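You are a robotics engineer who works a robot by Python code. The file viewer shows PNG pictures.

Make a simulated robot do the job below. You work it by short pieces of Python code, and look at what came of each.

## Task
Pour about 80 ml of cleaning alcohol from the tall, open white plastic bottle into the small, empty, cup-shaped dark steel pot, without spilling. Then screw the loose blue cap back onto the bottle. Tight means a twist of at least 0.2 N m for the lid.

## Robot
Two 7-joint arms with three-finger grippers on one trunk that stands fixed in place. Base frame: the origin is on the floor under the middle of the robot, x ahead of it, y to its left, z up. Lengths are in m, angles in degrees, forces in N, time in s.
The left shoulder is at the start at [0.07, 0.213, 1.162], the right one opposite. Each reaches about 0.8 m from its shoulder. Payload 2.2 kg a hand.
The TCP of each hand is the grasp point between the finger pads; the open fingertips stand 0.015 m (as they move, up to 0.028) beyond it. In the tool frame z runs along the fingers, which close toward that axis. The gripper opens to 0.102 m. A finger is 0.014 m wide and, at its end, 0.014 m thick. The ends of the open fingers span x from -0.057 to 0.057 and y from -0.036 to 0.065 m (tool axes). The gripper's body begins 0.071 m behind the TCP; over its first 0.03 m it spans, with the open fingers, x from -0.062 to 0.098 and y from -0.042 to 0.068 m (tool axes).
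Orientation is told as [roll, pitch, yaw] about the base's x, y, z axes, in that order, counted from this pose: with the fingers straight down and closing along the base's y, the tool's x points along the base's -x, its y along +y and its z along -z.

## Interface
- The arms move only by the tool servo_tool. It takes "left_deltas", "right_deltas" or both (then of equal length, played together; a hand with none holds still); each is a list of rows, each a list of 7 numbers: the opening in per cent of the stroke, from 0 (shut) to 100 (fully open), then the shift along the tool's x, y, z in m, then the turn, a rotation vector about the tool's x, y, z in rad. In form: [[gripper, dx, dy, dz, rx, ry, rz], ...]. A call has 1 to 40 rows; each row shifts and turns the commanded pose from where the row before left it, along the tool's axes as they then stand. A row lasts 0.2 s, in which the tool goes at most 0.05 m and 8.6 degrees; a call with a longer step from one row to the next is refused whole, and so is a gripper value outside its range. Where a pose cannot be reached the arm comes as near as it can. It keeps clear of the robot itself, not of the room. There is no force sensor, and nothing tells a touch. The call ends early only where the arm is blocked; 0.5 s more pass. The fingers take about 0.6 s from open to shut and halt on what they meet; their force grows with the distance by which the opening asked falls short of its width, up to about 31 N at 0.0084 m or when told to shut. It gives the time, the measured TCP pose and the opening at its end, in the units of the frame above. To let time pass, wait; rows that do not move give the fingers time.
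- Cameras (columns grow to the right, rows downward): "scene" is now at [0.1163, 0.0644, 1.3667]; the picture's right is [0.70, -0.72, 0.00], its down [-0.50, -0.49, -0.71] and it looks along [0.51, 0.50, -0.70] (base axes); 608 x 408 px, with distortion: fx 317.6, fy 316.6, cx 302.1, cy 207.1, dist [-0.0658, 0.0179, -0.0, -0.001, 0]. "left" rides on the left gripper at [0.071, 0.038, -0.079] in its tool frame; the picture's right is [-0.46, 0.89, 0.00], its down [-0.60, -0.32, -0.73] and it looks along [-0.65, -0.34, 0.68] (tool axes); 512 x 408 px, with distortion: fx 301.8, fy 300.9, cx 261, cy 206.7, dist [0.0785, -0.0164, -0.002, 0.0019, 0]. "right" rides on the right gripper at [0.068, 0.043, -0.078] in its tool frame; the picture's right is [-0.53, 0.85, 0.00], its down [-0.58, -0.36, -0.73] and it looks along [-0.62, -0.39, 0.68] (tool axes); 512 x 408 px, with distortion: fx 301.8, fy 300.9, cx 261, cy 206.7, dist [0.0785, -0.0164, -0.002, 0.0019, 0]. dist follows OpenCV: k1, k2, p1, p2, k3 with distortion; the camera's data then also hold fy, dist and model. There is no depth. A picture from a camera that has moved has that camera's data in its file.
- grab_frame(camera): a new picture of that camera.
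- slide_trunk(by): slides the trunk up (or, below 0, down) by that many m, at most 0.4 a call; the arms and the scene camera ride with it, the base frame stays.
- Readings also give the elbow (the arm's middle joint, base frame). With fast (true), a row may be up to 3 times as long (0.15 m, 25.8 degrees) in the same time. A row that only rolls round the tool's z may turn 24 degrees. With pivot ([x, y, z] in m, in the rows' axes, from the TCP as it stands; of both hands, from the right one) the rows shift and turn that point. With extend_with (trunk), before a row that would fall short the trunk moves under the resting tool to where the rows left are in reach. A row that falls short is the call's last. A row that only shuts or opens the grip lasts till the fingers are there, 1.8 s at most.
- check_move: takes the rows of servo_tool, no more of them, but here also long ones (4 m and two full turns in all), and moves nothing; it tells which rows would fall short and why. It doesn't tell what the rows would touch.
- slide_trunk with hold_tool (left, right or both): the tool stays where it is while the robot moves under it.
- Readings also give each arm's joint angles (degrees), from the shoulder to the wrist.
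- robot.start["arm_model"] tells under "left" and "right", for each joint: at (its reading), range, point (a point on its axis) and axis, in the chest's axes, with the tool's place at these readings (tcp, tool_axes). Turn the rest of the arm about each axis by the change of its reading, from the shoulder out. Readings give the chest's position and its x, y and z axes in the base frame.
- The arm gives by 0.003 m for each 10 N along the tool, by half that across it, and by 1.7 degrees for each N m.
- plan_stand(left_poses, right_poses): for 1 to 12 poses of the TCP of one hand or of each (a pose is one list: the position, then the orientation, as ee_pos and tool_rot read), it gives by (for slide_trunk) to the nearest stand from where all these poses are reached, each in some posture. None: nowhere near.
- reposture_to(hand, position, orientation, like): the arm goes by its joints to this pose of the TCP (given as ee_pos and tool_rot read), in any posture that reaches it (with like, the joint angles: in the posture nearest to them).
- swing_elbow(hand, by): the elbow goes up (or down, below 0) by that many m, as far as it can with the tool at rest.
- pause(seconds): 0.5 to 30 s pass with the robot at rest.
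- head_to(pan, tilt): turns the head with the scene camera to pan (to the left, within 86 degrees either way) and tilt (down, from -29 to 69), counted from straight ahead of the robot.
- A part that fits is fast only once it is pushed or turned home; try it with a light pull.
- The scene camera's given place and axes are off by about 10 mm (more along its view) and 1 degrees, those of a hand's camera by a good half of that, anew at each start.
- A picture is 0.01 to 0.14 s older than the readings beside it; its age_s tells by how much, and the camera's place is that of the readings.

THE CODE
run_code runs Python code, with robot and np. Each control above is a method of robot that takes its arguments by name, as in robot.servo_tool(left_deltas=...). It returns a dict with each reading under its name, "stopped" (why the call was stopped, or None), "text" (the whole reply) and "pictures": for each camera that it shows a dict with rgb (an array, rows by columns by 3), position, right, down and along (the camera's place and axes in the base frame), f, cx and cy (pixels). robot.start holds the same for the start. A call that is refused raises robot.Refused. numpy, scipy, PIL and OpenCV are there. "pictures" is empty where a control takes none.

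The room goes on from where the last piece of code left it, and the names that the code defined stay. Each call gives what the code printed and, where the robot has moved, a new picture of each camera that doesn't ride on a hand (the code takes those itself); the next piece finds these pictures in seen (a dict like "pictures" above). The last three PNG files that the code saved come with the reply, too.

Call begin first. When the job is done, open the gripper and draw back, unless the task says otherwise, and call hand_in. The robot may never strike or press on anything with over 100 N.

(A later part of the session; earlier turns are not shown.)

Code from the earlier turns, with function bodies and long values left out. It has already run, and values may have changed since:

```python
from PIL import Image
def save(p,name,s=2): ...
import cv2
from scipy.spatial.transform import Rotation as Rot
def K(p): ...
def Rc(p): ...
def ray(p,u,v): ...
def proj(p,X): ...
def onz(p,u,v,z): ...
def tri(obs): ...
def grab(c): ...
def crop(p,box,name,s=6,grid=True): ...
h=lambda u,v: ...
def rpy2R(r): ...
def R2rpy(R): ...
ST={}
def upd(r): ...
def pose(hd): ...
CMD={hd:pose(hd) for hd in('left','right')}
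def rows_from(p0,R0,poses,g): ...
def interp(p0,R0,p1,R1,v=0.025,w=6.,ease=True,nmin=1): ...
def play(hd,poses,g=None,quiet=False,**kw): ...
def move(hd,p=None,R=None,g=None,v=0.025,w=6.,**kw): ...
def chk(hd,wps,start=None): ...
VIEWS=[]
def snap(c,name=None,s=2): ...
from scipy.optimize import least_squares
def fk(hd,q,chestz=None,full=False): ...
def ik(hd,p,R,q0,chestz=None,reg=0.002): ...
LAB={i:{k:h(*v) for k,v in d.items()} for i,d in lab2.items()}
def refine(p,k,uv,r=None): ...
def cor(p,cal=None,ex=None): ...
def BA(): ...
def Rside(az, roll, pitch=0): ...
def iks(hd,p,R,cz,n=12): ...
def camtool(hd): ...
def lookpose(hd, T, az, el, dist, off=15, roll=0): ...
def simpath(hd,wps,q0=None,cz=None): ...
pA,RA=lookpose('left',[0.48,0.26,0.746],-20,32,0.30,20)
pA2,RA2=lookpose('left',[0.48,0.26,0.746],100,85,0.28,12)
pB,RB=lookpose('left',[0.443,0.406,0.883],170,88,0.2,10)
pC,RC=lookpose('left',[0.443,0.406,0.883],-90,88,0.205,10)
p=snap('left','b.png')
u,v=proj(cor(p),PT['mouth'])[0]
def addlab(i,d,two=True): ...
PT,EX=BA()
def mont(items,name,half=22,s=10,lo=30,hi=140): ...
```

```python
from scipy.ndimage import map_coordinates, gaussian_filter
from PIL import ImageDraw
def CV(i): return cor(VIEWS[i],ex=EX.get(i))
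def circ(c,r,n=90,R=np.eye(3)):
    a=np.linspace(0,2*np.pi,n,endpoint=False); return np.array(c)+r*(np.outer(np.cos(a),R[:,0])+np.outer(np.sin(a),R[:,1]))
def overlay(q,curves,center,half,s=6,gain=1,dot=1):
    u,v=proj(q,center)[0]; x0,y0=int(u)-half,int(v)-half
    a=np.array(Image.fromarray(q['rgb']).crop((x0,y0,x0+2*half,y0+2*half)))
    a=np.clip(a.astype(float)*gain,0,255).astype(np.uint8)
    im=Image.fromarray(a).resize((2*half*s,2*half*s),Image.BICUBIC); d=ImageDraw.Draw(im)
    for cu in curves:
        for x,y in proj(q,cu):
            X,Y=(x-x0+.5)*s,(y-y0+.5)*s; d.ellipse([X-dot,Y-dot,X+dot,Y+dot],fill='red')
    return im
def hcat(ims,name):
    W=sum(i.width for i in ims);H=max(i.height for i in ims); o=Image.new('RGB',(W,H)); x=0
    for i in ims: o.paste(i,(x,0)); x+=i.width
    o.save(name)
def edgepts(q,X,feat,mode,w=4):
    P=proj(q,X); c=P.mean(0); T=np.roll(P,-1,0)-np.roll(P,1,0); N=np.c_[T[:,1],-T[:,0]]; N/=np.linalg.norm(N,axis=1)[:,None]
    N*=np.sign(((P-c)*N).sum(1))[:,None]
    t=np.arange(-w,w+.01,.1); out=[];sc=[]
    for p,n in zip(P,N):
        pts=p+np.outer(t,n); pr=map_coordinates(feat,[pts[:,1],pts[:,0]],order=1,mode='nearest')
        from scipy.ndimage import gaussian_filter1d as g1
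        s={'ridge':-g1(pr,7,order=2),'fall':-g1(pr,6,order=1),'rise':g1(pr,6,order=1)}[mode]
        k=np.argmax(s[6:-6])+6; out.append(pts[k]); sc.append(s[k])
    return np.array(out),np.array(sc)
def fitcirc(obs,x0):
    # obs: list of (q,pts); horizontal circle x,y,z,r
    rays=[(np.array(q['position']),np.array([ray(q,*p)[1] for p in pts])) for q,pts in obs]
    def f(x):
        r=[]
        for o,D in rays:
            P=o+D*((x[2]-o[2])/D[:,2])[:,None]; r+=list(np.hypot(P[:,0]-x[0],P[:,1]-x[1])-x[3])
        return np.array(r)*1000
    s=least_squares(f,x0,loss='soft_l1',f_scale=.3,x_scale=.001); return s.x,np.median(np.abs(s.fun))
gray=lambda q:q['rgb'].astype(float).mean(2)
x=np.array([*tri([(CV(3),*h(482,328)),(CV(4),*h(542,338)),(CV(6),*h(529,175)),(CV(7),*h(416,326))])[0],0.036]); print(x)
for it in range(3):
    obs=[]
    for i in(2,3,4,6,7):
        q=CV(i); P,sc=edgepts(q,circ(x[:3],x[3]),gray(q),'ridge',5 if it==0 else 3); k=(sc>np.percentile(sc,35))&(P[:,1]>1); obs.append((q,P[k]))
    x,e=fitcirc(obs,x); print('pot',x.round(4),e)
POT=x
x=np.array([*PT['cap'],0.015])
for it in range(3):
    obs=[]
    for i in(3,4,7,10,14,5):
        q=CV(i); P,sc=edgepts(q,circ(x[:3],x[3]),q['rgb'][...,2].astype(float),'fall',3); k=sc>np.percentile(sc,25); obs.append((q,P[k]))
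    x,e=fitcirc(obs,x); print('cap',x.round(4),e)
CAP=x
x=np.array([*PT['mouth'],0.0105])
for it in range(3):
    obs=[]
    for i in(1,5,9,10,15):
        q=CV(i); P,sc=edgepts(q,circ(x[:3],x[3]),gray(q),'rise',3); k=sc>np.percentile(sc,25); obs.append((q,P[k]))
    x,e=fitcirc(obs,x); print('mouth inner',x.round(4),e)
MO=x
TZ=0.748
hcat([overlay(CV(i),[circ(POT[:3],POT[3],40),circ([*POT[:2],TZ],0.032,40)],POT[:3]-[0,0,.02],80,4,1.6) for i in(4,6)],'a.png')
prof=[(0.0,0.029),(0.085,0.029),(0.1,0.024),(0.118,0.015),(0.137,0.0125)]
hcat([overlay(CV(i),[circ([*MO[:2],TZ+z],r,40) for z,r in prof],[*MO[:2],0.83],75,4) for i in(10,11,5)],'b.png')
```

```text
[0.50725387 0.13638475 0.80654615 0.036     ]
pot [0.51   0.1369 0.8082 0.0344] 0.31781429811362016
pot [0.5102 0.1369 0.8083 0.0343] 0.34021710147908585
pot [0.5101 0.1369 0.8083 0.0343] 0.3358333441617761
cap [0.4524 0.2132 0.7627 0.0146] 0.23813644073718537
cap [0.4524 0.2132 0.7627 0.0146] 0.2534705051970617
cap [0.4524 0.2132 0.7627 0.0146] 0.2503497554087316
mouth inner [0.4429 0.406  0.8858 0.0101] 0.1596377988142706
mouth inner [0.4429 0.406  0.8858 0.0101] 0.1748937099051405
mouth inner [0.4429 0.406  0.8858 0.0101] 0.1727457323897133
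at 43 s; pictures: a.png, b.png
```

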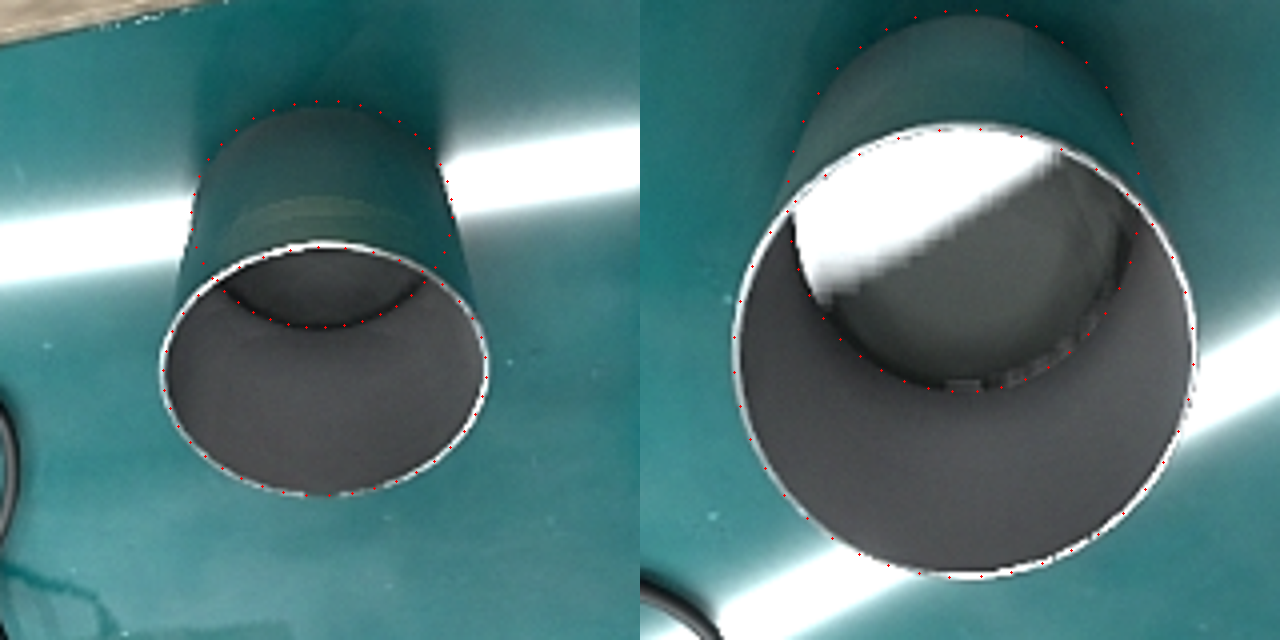

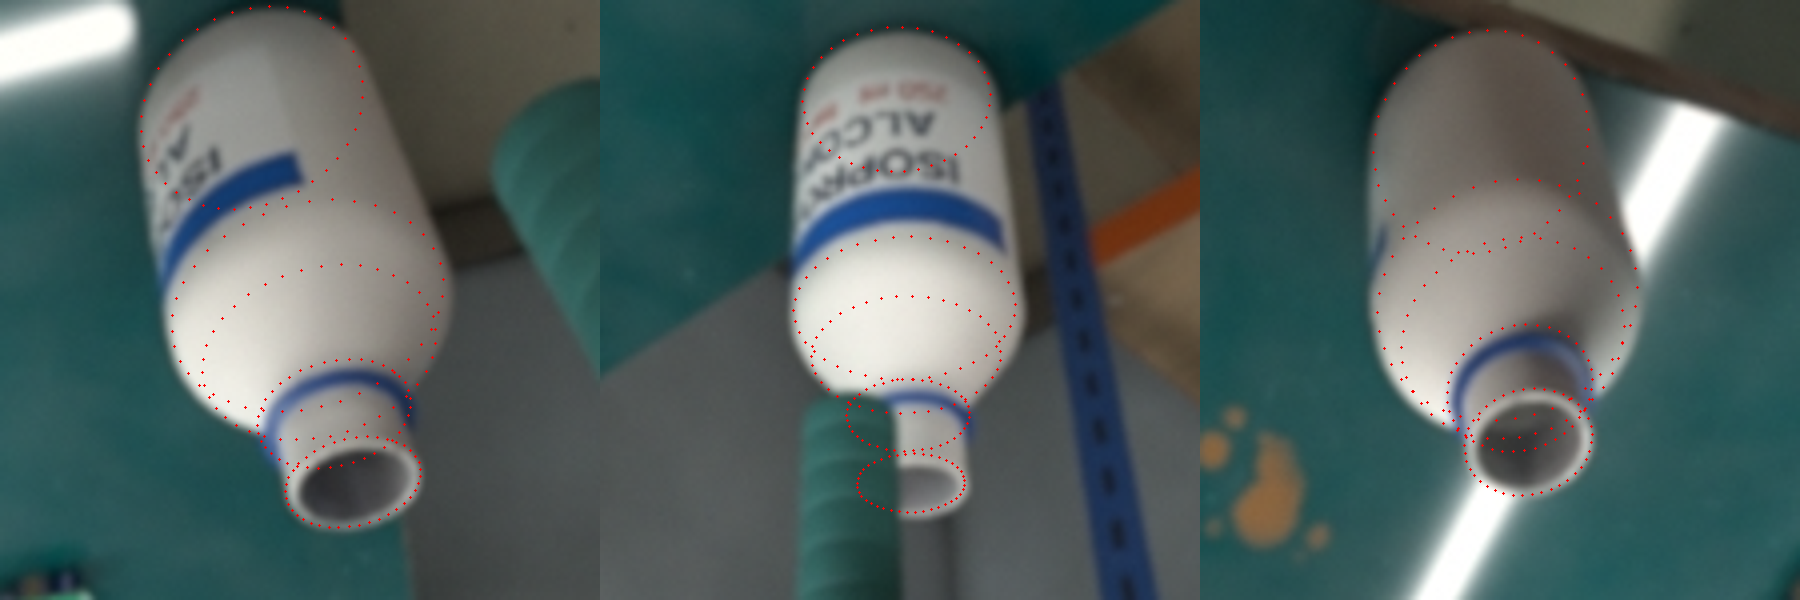

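```python
def hitcyl(q,u,v,c,r,far=True):
    o,d=ray(q,u,v); oo=o[:2]-c[:2]; a=d[:2]@d[:2]; b=oo@d[:2]; cc=oo@oo-r*r; D=b*b-a*cc
    if D<0: return None
    return o+d*(-b+(1 if far else -1)*np.sqrt(D))/a
for i,(mx,my) in[(1,(230,185)),(9,(230,115))]:
    u,v=proj(cor(VIEWS[i]),PT['mouth'])[0]; uu=int(u)-22+mx/10-.5; vv=int(v)-22+my/10-.5
    print(i,hitcyl(CV(i),uu,vv,MO,0.029)-[0,0,TZ])
for i,(mx,my) in[(1,(215,255)),(9,(240,255)),(5,(170,200))]:
    u,v=proj(cor(VIEWS[i]),PT['mouth'])[0]; uu=int(u)-22+mx/10-.5; vv=int(v)-22+my/10-.5
    print('neck end',i,hitcyl(CV(i),uu,vv,MO,0.0102)-[0,0,TZ])
for i,uvs in[(15,[(730,3),(535,212),(440,312),(252,505),(400,645)]),(3,[(1000,57),(560,168),(260,220)]),(7,[(540,3),(245,222)])]:
    for uv in uvs:
        P=onz(CV(i),*h(*uv),TZ); print(i,P.round(3),'y-x',round(P[1]-P[0],4),'x+y',round(P[0]+P[1],4))
cable=[onz(CV(6),*h(*uv),TZ+.002) for uv in[(220,287),(330,285),(400,315),(425,390),(470,490)]]; print(np.round(cable,3))
```

```text
1 [0.47112366 0.39947247 0.05650782]
9 [0.45052355 0.37805157 0.05587692]
neck end 1 [0.45227869 0.40207696 0.11925184]
neck end 9 [0.44580851 0.39625575 0.11901935]
neck end 5 [0.45116228 0.40007997 0.11778084]
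15 [0.545 0.546 0.748] y-x 0.0006 x+y 1.0908
15 [0.451 0.451 0.748] y-x -0.0007 x+y 0.9019
15 [0.399 0.398 0.748] y-x -0.0015 x+y 0.7968
15 [0.287 0.284 0.748] y-x -0.0026 x+y 0.5705
15 [0.37  0.192 0.748] y-x -0.1777 x+y 0.5626
3 [0.283 0.282 0.748] y-x -0.0013 x+y 0.5645
3 [0.432 0.138 0.748] y-x -0.2936 x+y 0.5701
3 [0.553 0.01  0.748] y-x -0.5436 x+y 0.563
7 [0.403 0.165 0.748] y-x -0.2382 x+y 0.5677
7 [0.514 0.053 0.748] y-x -0.4608 x+y 0.5671
[[0.615 0.017 0.75 ]
 [0.602 0.065 0.75 ]
 [0.612 0.098 0.75 ]
 [0.661 0.114 0.75 ]
 [0.747 0.152 0.75 ]]
at 43 s; pictures: none, as the robot has not moved
```

```python
DEST=np.array([0.555,0.06])
move('left',[0.45,0.33,1.0],[0,0,0])
wp=[([*CAP[:2],0.88],[0,0,0]),([*CAP[:2],0.779],[0,0,0]),([*CAP[:2],0.87],[0,0,0]),([*DEST,0.87],[0,0,0]),([*DEST,0.779],[0,0,0])]
simpath('left',wp); print(chk('left',wp))
```

```text
left t 46.5 pos [0.4507 0.3308 1.0009] rpy [0.3, 0.1, -0.2] err mm [0.7 0.8 0.9] deg [ 0.3  0.1 -0.2] open 0.0998 q [-44.3, 122.5, 39.3, 104.3, 109.9, -75.9, 33.6] elb [0.2113, 0.4583, 1.2738] chest 1.1618
[-64. 141.  41. 108. 102. -55.  56.] maxerr 0.0 elbow [0.301 0.389 1.249] max y-x 0.224
[-66. 147.  24. 109.  97. -30.  60.] maxerr 3.76 elbow [0.317 0.368 1.243] max y-x 0.057
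[-62. 145.  34. 107. 106. -48.  55.] maxerr 1.74 elbow [0.308 0.371 1.263] max y-x 0.064
[-66. 147.  48. 103. 103. -42.  60.] maxerr 10.37 elbow [0.319 0.36  1.252] max y-x 0.043
[-66. 147.  37. 107.  96. -28.  64.] maxerr 14.82 elbow [0.319 0.363 1.248] max y-x 0.044
left hand would fall short: row 2, 3, 4, 5 (row 2: joint 1, 2 at its end (1 is at the shoulder); short by 0.057 m and 0.0 degrees; another posture of the arm reaches the last pose; with extend_with the robot looks for a place from which the rows are in reach)
at 47 s; pictures: scene
```

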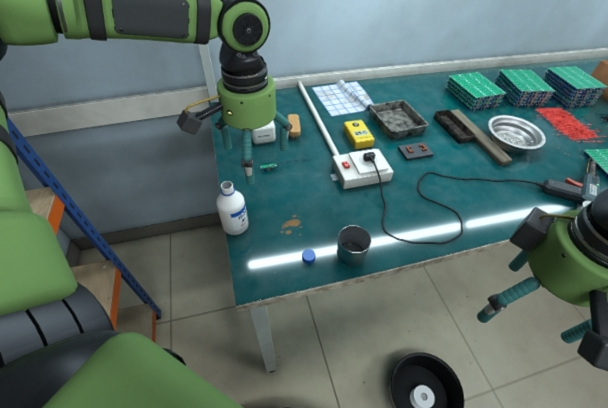

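```python
cz=1.30
q0=np.array(ST['left_joint angles'])
for tgt in([0.45,0.30,1.12],):
  for q in iks('left',tgt,rpy2R([0,0,0]),cz,14):
    path=[fk('left',q0+(q-q0)*t,cz,True) for t in np.linspace(0,1,21)]
    el=np.array([x[2][3] for x in path]); tp=np.array([x[0] for x in path]); wr=np.array([x[2][5] for x in path]); k=np.argmax(el[:,1]-el[:,0])
    print(q.round(0),'elbow end',el[-1].round(3),'worst',el[k].round(3),'tcp range',tp.min(0).round(2),tp.max(0).round(2),'wrist y-x',(wr[:,1]-wr[:,0]).max().round(2))
```

```text
[101.  63. -97. 107.  95. -91.  43.] elbow end [0.228 0.47  1.326] worst [0.088 0.514 1.329] tcp range [0.38 0.3  1.08] [0.45 0.46 1.16] wrist y-x 0.11
[-44. 128.  35. 107. 112. -68.  38.] elbow end [0.226 0.44  1.426] worst [0.21  0.458 1.411] tcp range [0.45 0.3  1.12] [0.45 0.33 1.14] wrist y-x -0.12
[ 102.   63.  -98.  107.  -84.   91. -137.] elbow end [0.228 0.47  1.328] worst [0.087 0.514 1.328] tcp range [0.44 0.2  1.12] [0.58 0.49 1.31] wrist y-x 0.11
at 47 s; pictures: none, as the robot has not moved
```

```python
def sync():
    for hd in('left','right'): CMD[hd]=pose(hd)
def show():
    for hd in('left','right'): print(hd,ST[hd+'_ee_pos'],ST[hd+'_tool_rot'],ST[hd+'_opening'],ST[hd+'_joint angles'],ST[hd+'_elbow'])
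    print('chest',ST['chest position'],'t',ST['clock'])
upd(robot.head_to(pan=75,tilt=20))
r=upd(robot.slide_trunk(by=0.14)); sync(); show(); snap('scene','a.png')
```

```text
left [0.4501, 0.3311, 1.1395] [0.3, 0.1, -0.2] 0.0998 [-45.2, 122.0, 40.3, 104.3, 109.3, -76.2, 33.8] [0.2111, 0.4601, 1.4106]
right [0.3994, -0.1173, 1.1353] [0.2, 0.0, 44.9] 0.0991 [95.7, 39.9, -87.3, 118.3, -82.9, 93.4, -146.1] [0.318, -0.3874, 1.3277]
chest [0.0008, -0.0008, 1.3037] t 50.5
view 16 scene
at 51 s; pictures: scene, a.png
```

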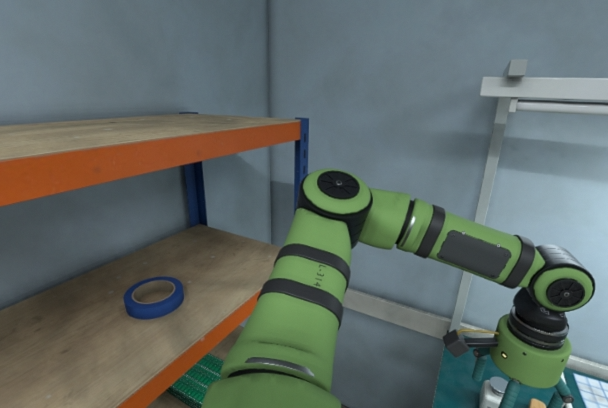

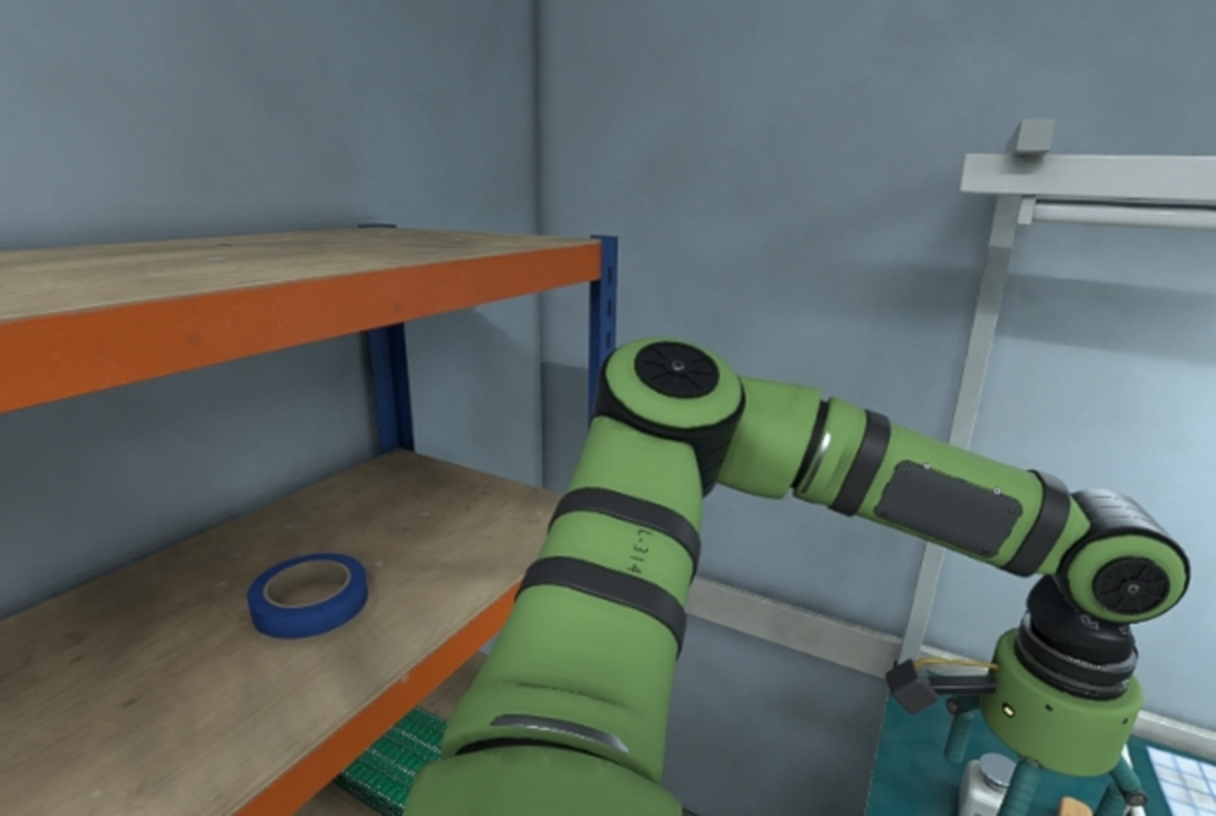

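```python
r=upd(robot.reposture_to(hand='left',position=[0.45,0.25,1.11],orientation=[0,0,0],like=[98,56,-95,108,95,-91,50])); print(r['stopped']); sync(); show()
upd(robot.head_to(pan=30,tilt=52))
wp=[([*CAP[:2],0.88],[0,0,0]),([*CAP[:2],0.779],[0,0,0]),([*CAP[:2],0.87],[0,0,0]),([*DEST,0.87],[0,0,0]),([*DEST,0.779],[0,0,0])]
simpath('left',wp,cz=1.13)
```

```text
None
left [0.45, 0.2498, 1.1102] [-0.1, 0.2, -0.1] 0.0998 [95.6, 57.3, -92.7, 109.2, 93.7, -90.9, 51.8] [0.2568, 0.4506, 1.3158]
right [0.3996, -0.1175, 1.1372] [0.2, 0.0, 44.9] 0.0991 [95.7, 39.9, -86.5, 118.2, -82.6, 94.1, -146.1] [0.3154, -0.3838, 1.3258]
chest [-0.0005, 0.0, 1.3003] t 55.9
[ 89.  52. -96. 109.  87. -84.  58.] maxerr 0.0 elbow [0.28  0.432 1.124] max y-x 0.175
[  79.   48. -101.  103.   78.  -73.   57.] maxerr 0.0 elbow [0.286 0.42  1.081] max y-x 0.147
[ 88.  51. -97. 109.  86. -83.  58.] maxerr 0.0 elbow [0.28  0.431 1.12 ] max y-x 0.151
[ 87.  15. -94.  69.  89. -84.  54.] maxerr 0.0 elbow [0.368 0.266 1.113] max y-x 0.099
[ 78.  13. -98.  62.  85. -75.  51.] maxerr 0.0 elbow [0.364 0.251 1.065] max y-x -0.104
at 57 s; pictures: scene
```

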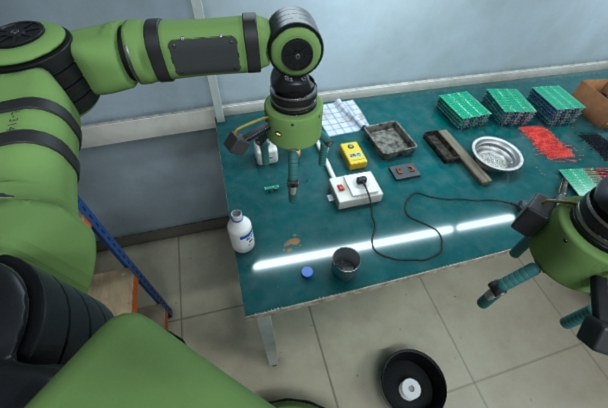

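```python
upd(robot.slide_trunk(by=-0.16)); sync(); show()
move('right',[0.38,-0.2,1.0],[0,0,45])
def fine(hd,p=None,R=None,tol=0.0008,n=3,**kw):
    p=CMD[hd][0] if p is None else np.array(p,float); R=CMD[hd][1] if R is None else (rpy2R(R) if np.ndim(R)==1 else R)
    move(hd,p,R,quiet=True,**kw)
    for _ in range(n):
        pm,Rm=pose(hd)
        if np.linalg.norm(pm-p)<tol and np.degrees(np.linalg.norm(Rot.from_matrix(Rm@R.T).as_rotvec()))<0.35: break
        CMD[hd]=(pm,Rm); play(hd,[(p,R),(p,R)],quiet=True)
    pm,Rm=pose(hd); print(hd,'t',ST['clock'],'pos',pm.round(4),'err mm',((pm-p)*1000).round(1),'deg',np.degrees(Rot.from_matrix(Rm@R.T).as_rotvec()).round(1),'open',ST[hd+'_opening'],'q',ST[hd+'_joint angles'],'elb',ST[hd+'_elbow'])
def grip(hd,g,n=3):
    play(hd,[CMD[hd]]*n,g,quiet=True); print(hd,'grip',g,'opening',ST[hd+'_opening'],'pos',ST[hd+'_ee_pos'],ST[hd+'_tool_rot'])
fine('left',[*CAP[:2],0.83],[0,0,0],g=55)
p=snap('left','a.png')
hcat([overlay(cor(p),[circ(CAP[:3],CAP[3],30)],CAP[:3],60,6)],'b.png')
```

```text
left [0.4504, 0.2496, 0.9514] [-0.2, 0.2, -0.1] 0.0998 [94.8, 57.4, -91.9, 109.2, 93.4, -91.1, 51.7] [0.2544, 0.4536, 1.1571]
right [0.3996, -0.1169, 0.9782] [0.2, 0.0, 44.9] 0.0991 [95.9, 39.9, -87.1, 118.3, -82.7, 93.6, -146.1] [0.3178, -0.386, 1.169]
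chest [0.0012, -0.0016, 1.1416] t 60.0
right t 61.6 pos [ 0.3813 -0.2006  0.9997] rpy [-0.4, -0.1, 45.0] err mm [ 1.3 -0.6 -0.3] deg [-0.2 -0.4 -0. ] open 0.0991 q [97.4, 56.5, -83.7, 125.3, -79.6, 97.8, -155.3] elb [0.2546, -0.4473, 1.1726] chest 1.1416
left t 65.4 pos [0.4532 0.2145 0.8296] err mm [ 0.8  1.3 -0.4] deg [ 0.   0.  -0.1] open 0.0543 q [81.8, 50.2, -98.3, 105.9, 80.7, -77.5, 57.1] elb [0.2819, 0.427, 1.1056]
view 17 left
at 65 s; pictures: scene, a.png, b.png
```

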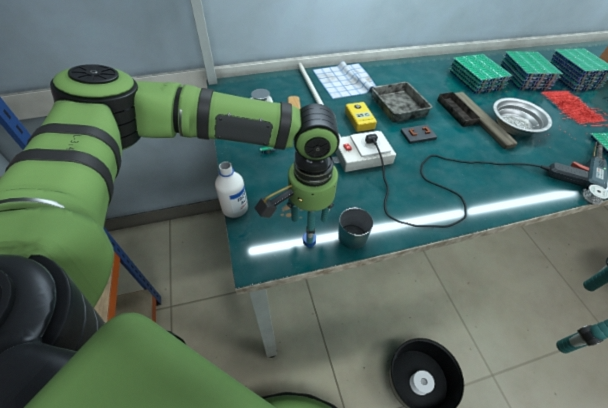

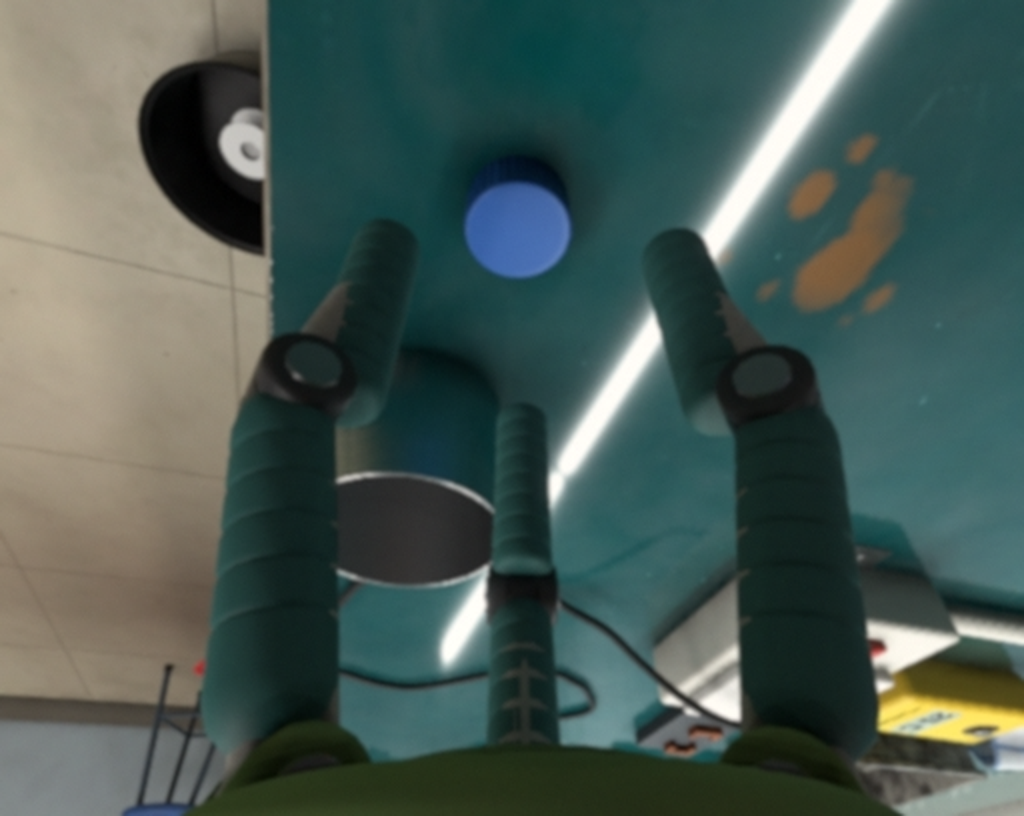

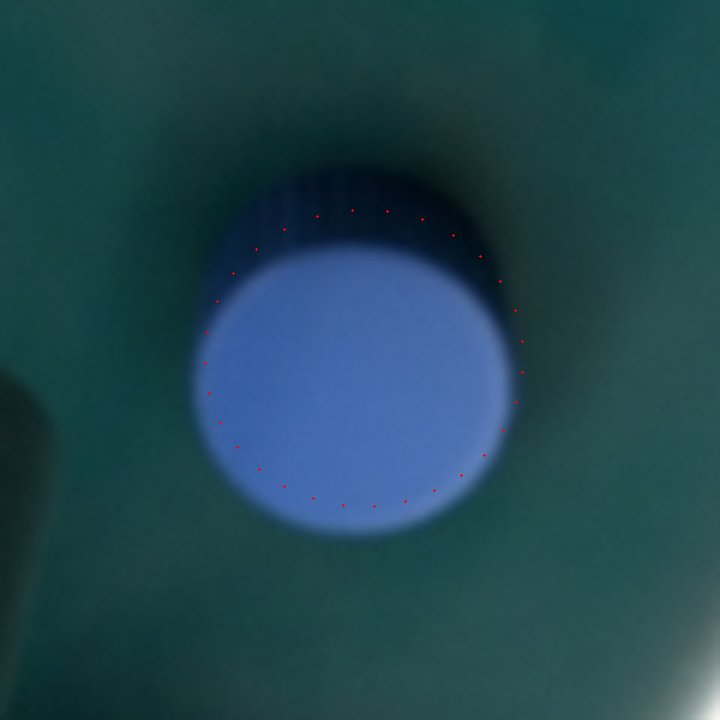

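```python
upd(robot.pause(seconds=0.5)); print(ST['left_ee_pos'],ST['left_tool_rot'])
p=snap('left'); print(p['age_s'],p['position'],VIEWS[17]['position'])
addlab(18,dict(s1=(812,194),s2=(861,149),s3=(768,290),cap=(517.5,229)))
q=cor(p)
for k in LAB[18]: print(k,np.round(np.array(LAB[18][k])-proj(q,PT[k])[0],1))
def fing(hd,op,z,R=None,P=None):
    if R is None: P,R=pose(hd)
    r=op/2+0.007; return [P+R@np.array([r*np.cos(a),r*np.sin(a),z]) for a in np.radians([90,210,330])]
P,R=p['tool']
cs=[circ(c,0.007,16,R) for c in fing('left',0.0543,0.027,R,P)]
hcat([overlay(q,cs,P+R[:,2]*0.027,100,5,1.5)],'a.png')
P,R=VIEWS[14]['tool']
cs=[circ(c,0.007,16,R) for c in fing('left',0.0998,0.0155,R,P)]
hcat([overlay(cor(VIEWS[14]),cs,P+R[:,2]*0.027,190,3,1.2)],'b.png')
P,R=VIEWS[7]['tool']
cs=[circ(c,0.007,16,R) for c in fing('right',0.0991,0.0158,R,P)]
hcat([overlay(cor(VIEWS[7]),cs,P+R[:,2]*0.027,190,3,1.2)],'c.png')
```

```text
[0.4533, 0.2144, 0.8299] [0.0, 0.0, -0.1]
view 18 left
0.049 [0.3817 0.2512 0.9085] [0.3816 0.2512 0.9082]
s1 [-2.8  5. ]
s2 [-3.3  5.8]
s3 [19.9 21.2]
cap [-1.  5.]
at 66 s; pictures: scene, a.png, b.png, c.png
```

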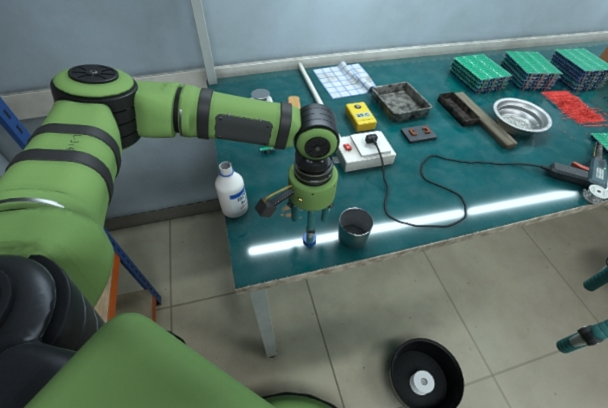

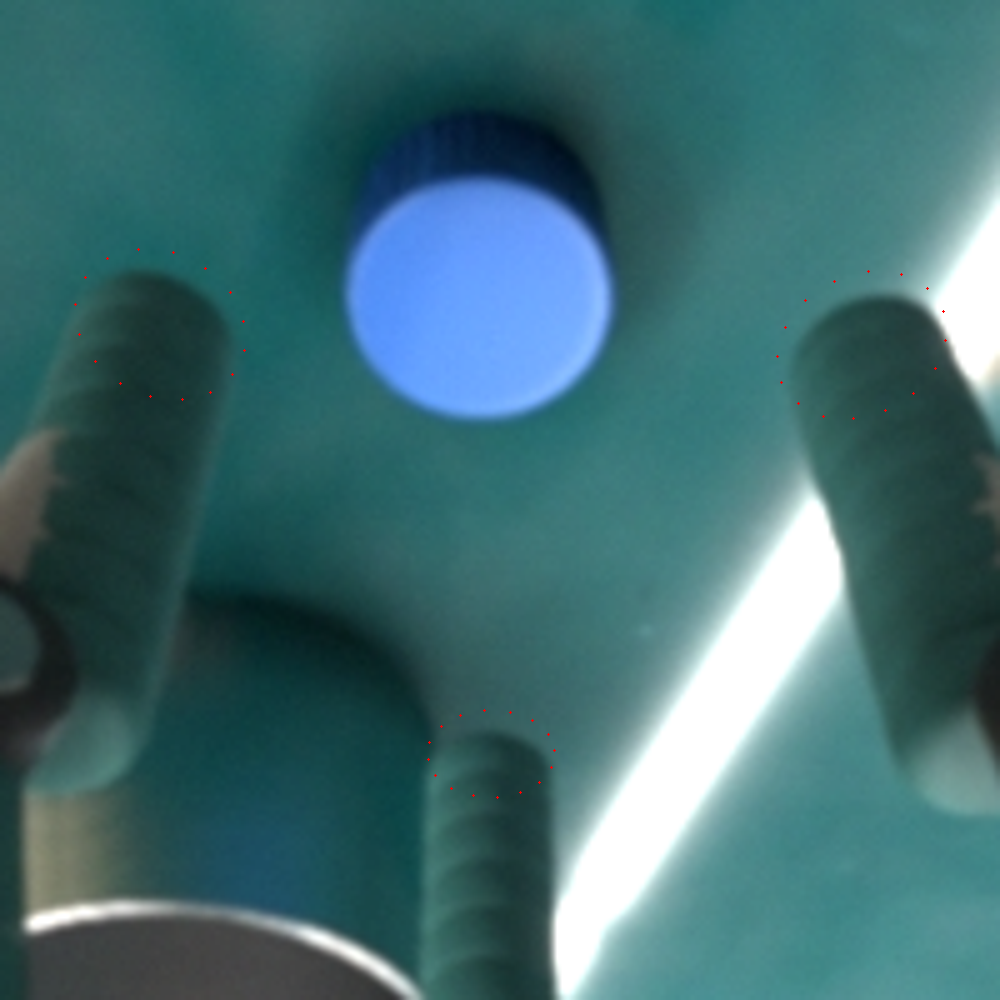

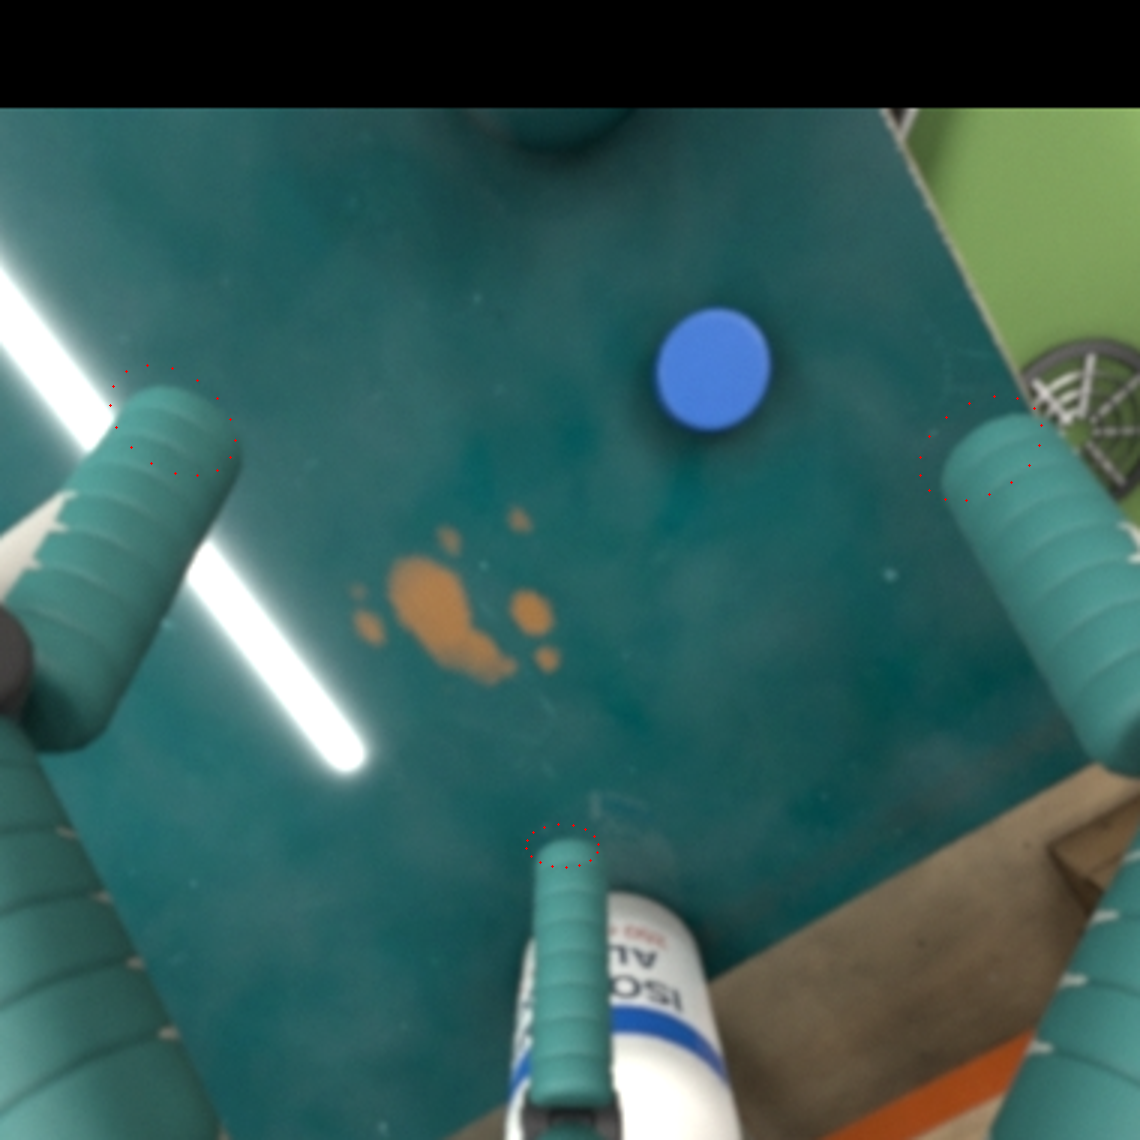

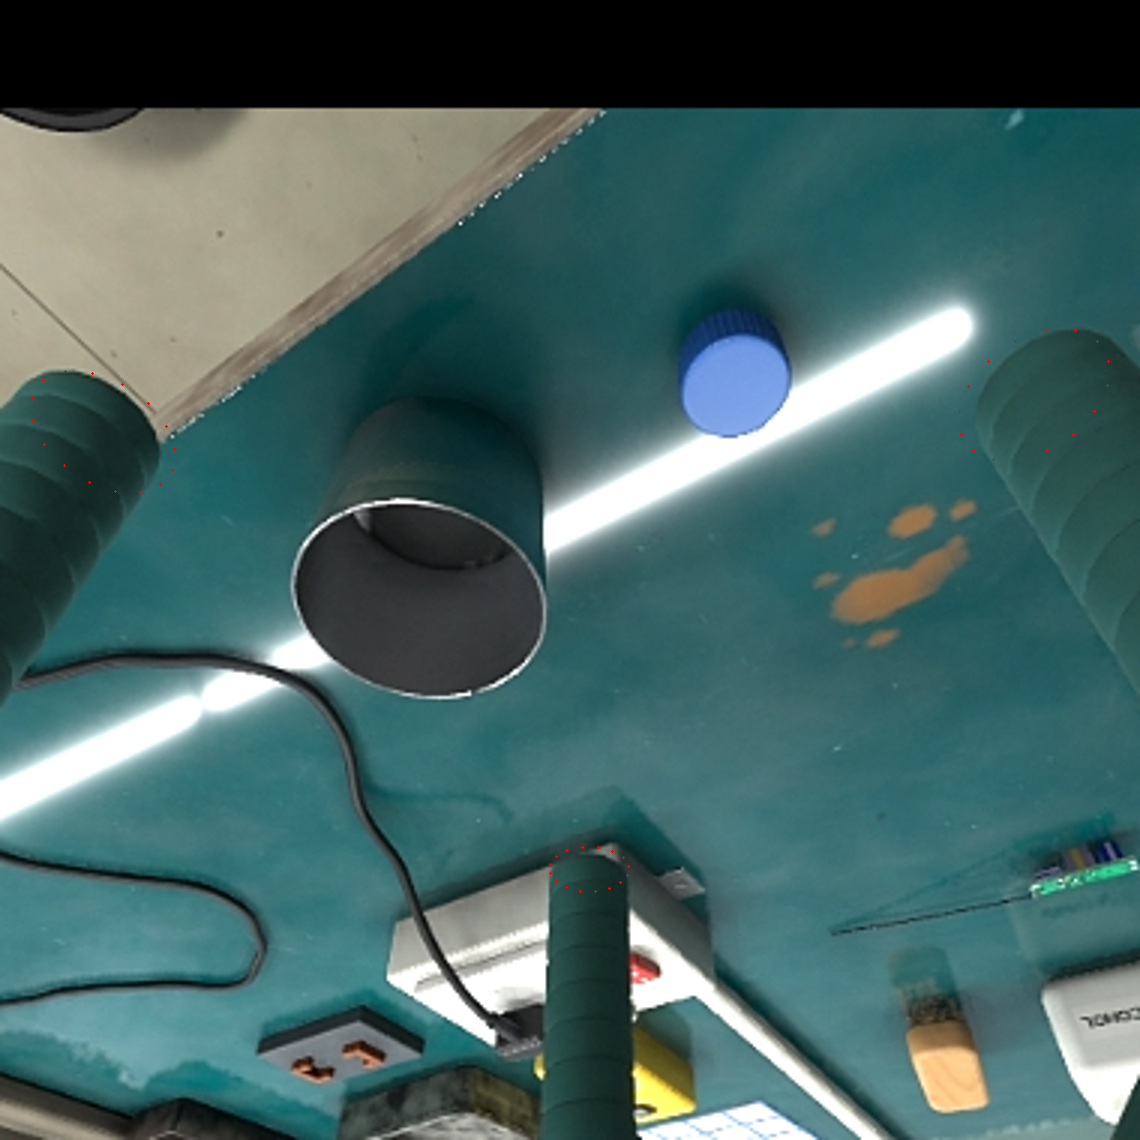

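```python
addlab(18,dict(s1=(812,194),s2=(861,149),s4=(878,297),cap=(517.5,229)))
L18=LAB.pop(18)
def shifted(q,d):
    q2=dict(q); q2['position']=q['position']+d[:3]
    if len(d)>3:
        R=Rot.from_rotvec(d[3:]).as_matrix()@Rc(q); q2['right'],q2['down'],q2['along']=R.T
    return q2
def circres(q,pts,C):
    o=np.array(q['position']);D=np.array([ray(q,*p)[1] for p in pts]); P=o+D*((C[2]-o[2])/D[:,2])[:,None]
    return np.hypot(P[:,0]-C[0],P[:,1]-C[1])-C[3]
q=cor(VIEWS[18])
def solve(q,L,extra=None,rot=True):
    def f(d):
        q2=shifted(q,d); r=[(proj(q2,PT[k])[0]-L[k])/.5 for k in L]
        r=np.concatenate(r+[d[3:]/np.radians(.3 if rot else .001)])
        if extra: r=np.r_[r,np.concatenate([circres(q2,pts,C)/0.001 for pts,C in extra])]
        return r
    s=least_squares(f,np.zeros(6),x_scale=.001); print('offset mm',(s.x[:3]*1000).round(1),'deg',np.degrees(s.x[3:]).round(2),'rms',np.sqrt(np.mean(s.fun**2)).round(2)); return s.x
d=solve(q,L18); d=solve(q,L18,rot=False)
hcat([overlay(shifted(q,d),[circ(CAP[:3],CAP[3],30),circ(POT[:3],POT[3],60),circ([*CAP[:2],TZ],CAP[3]+.0003,30)],(CAP[:3]+POT[:3])/2,130,4,1.3)],'a.png')
print(fk('left',ST['left_joint angles'])[0],ST['left_ee_pos'])
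```

```text
offset mm [-2.5  1.7 -0.2] deg [ 0.02 -0.06  0.03] rms 0.15
offset mm [-2.4  1.9 -0. ] deg [ 0. -0.  0.] rms 0.17
[0.4531916  0.21491231 0.82951019] [0.4533, 0.2144, 0.8299]
at 66 s; pictures: a.png
```

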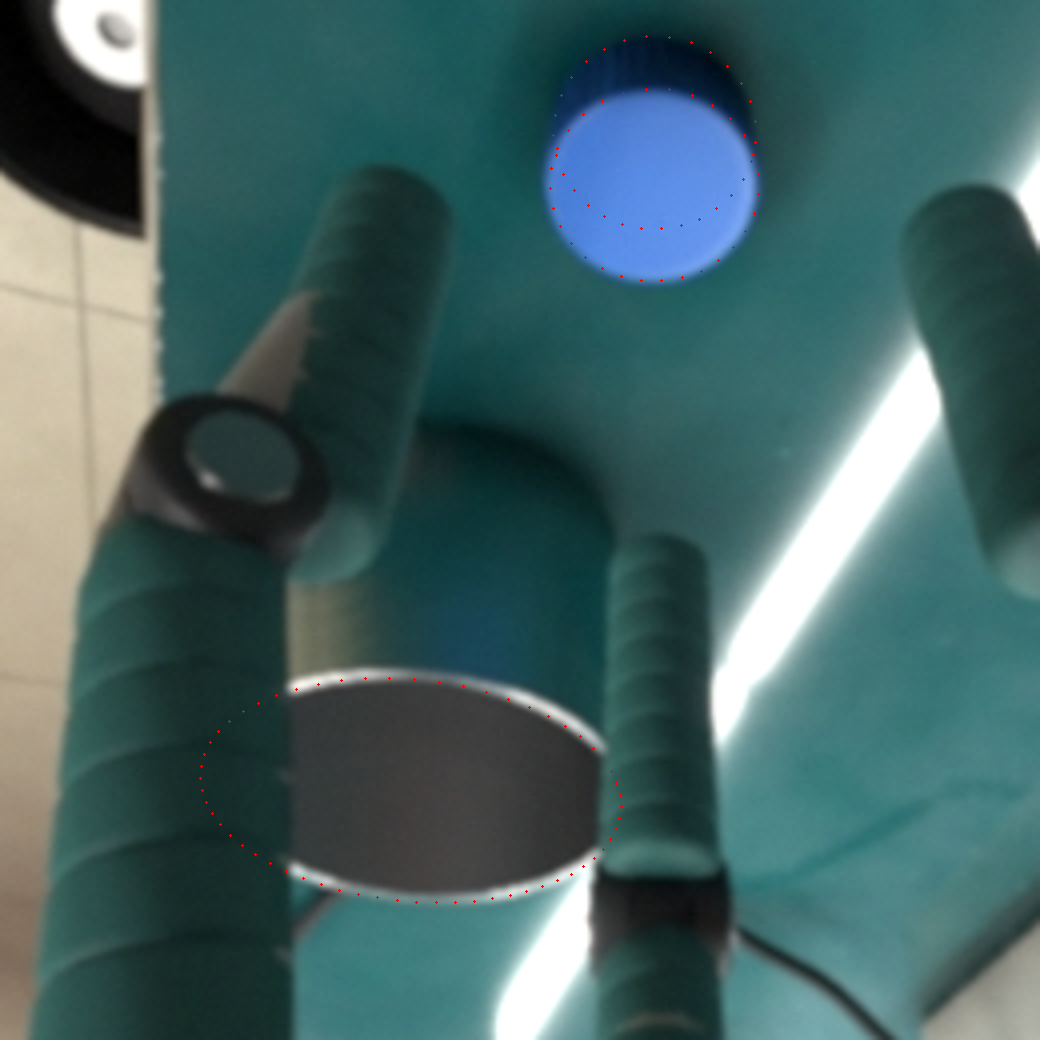

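```python
OFFL=np.array([-0.0024,0.0019,0])
fine('left',np.array([*CAP[:2],0.780])-OFFL,[0,0,0],g=50,v=0.012)
p=snap('left','a.png')
q=shifted(cor(p),OFFL)
hcat([overlay(q,[circ(CAP[:3],CAP[3],30),circ([*CAP[:2],TZ],CAP[3]+.0003,30)],CAP[:3],110,4,1.4)],'b.png')
```

```text
left t 69.4 pos [0.4547 0.2117 0.7811] err mm [-0.1  0.4  1.1] deg [-0.  -0.1 -0.1] open 0.0492 q [76.0, 47.5, -99.8, 101.4, 76.1, -72.5, 56.8] elb [0.2877, 0.4149, 1.0857]
view 19 left
at 69 s; pictures: scene, a.png, b.png
```

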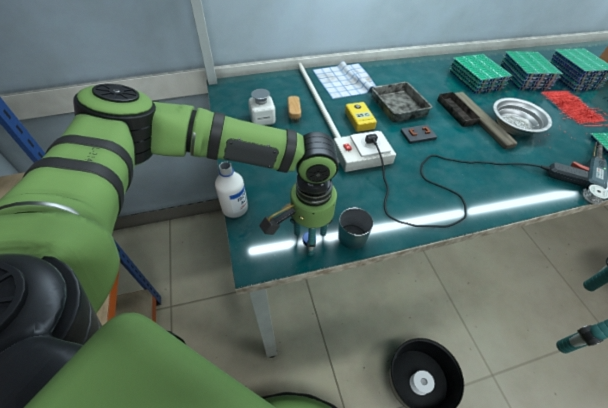

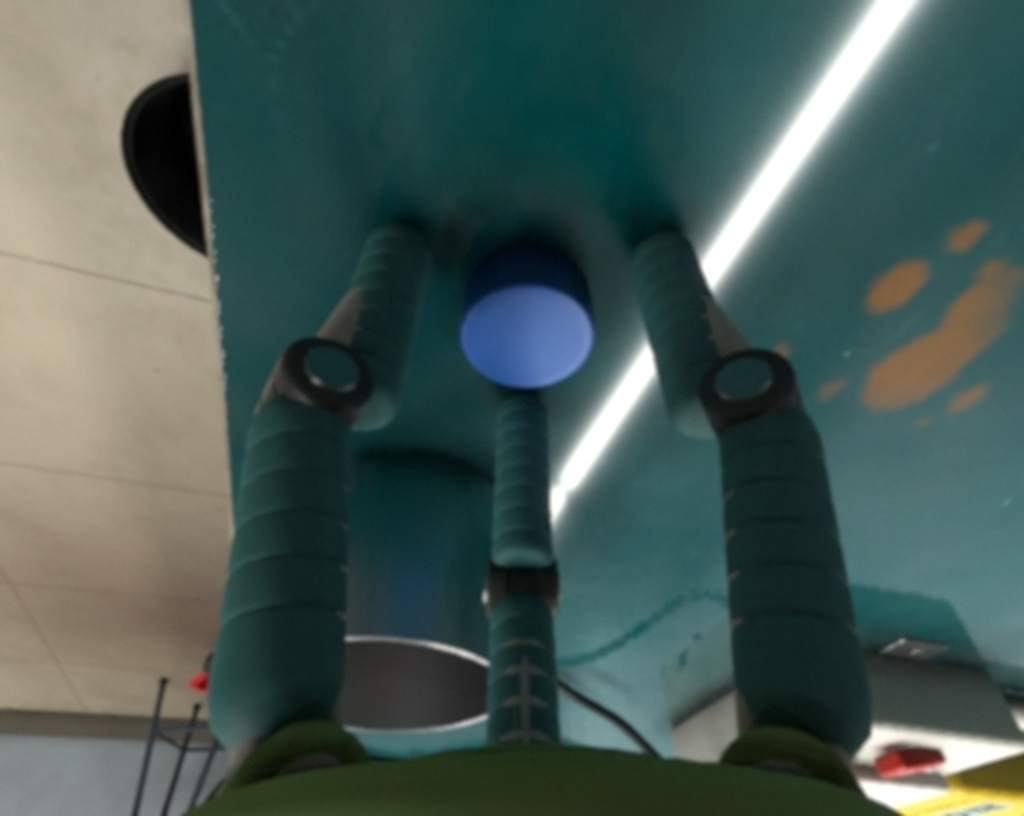

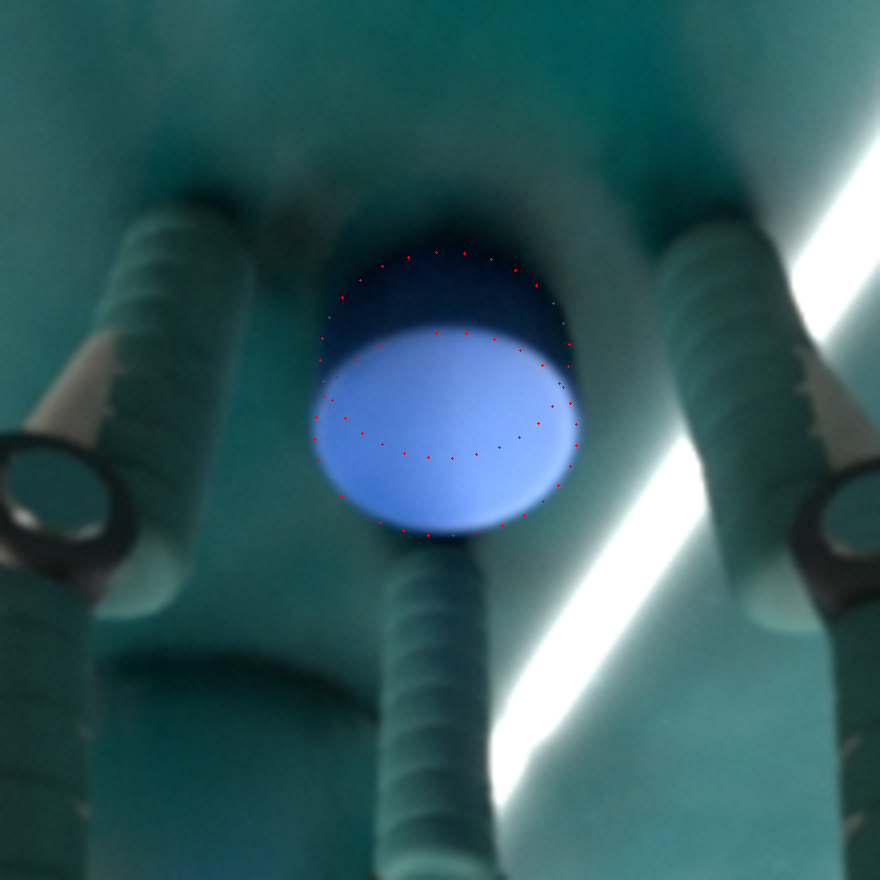

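```python
move('left',CMD['left'][0]-[0,0,0.0025])
play('left',[CMD['left']]*4,[42,35,29,23],quiet=True); grip('left',23,2)
ZPICK=ST['left_ee_pos'][2]
snap('left','a.png')
move('left',CMD['left'][0]+[0,0,0.075])
snap('left','b.png')
```

```text
left t 70.0 pos [0.4547 0.213  0.7773] rpy [0.1, 0.0, 0.0] err mm [-0.1  1.7 -0.2] deg [0.1 0.  0. ] open 0.0492 q [75.8, 47.4, -99.8, 101.2, 76.0, -72.3, 56.8] elb [0.2878, 0.4169, 1.0834] chest 1.1418
left grip 23 opening 0.0266 pos [0.454, 0.21, 0.7786] [0.1, 0.0, -0.1]
view 20 left
left t 73.1 pos [0.4527 0.2115 0.8526] rpy [0.0, 0.0, -0.1] err mm [-2.1  0.2  0.1] deg [ 0.   0.  -0.1] open 0.0266 q [84.9, 50.3, -97.8, 107.3, 83.3, -79.9, 57.8] elb [0.2842, 0.4271, 1.1184] chest 1.141
view 21 left
at 73 s; pictures: scene, a.png, b.png
```

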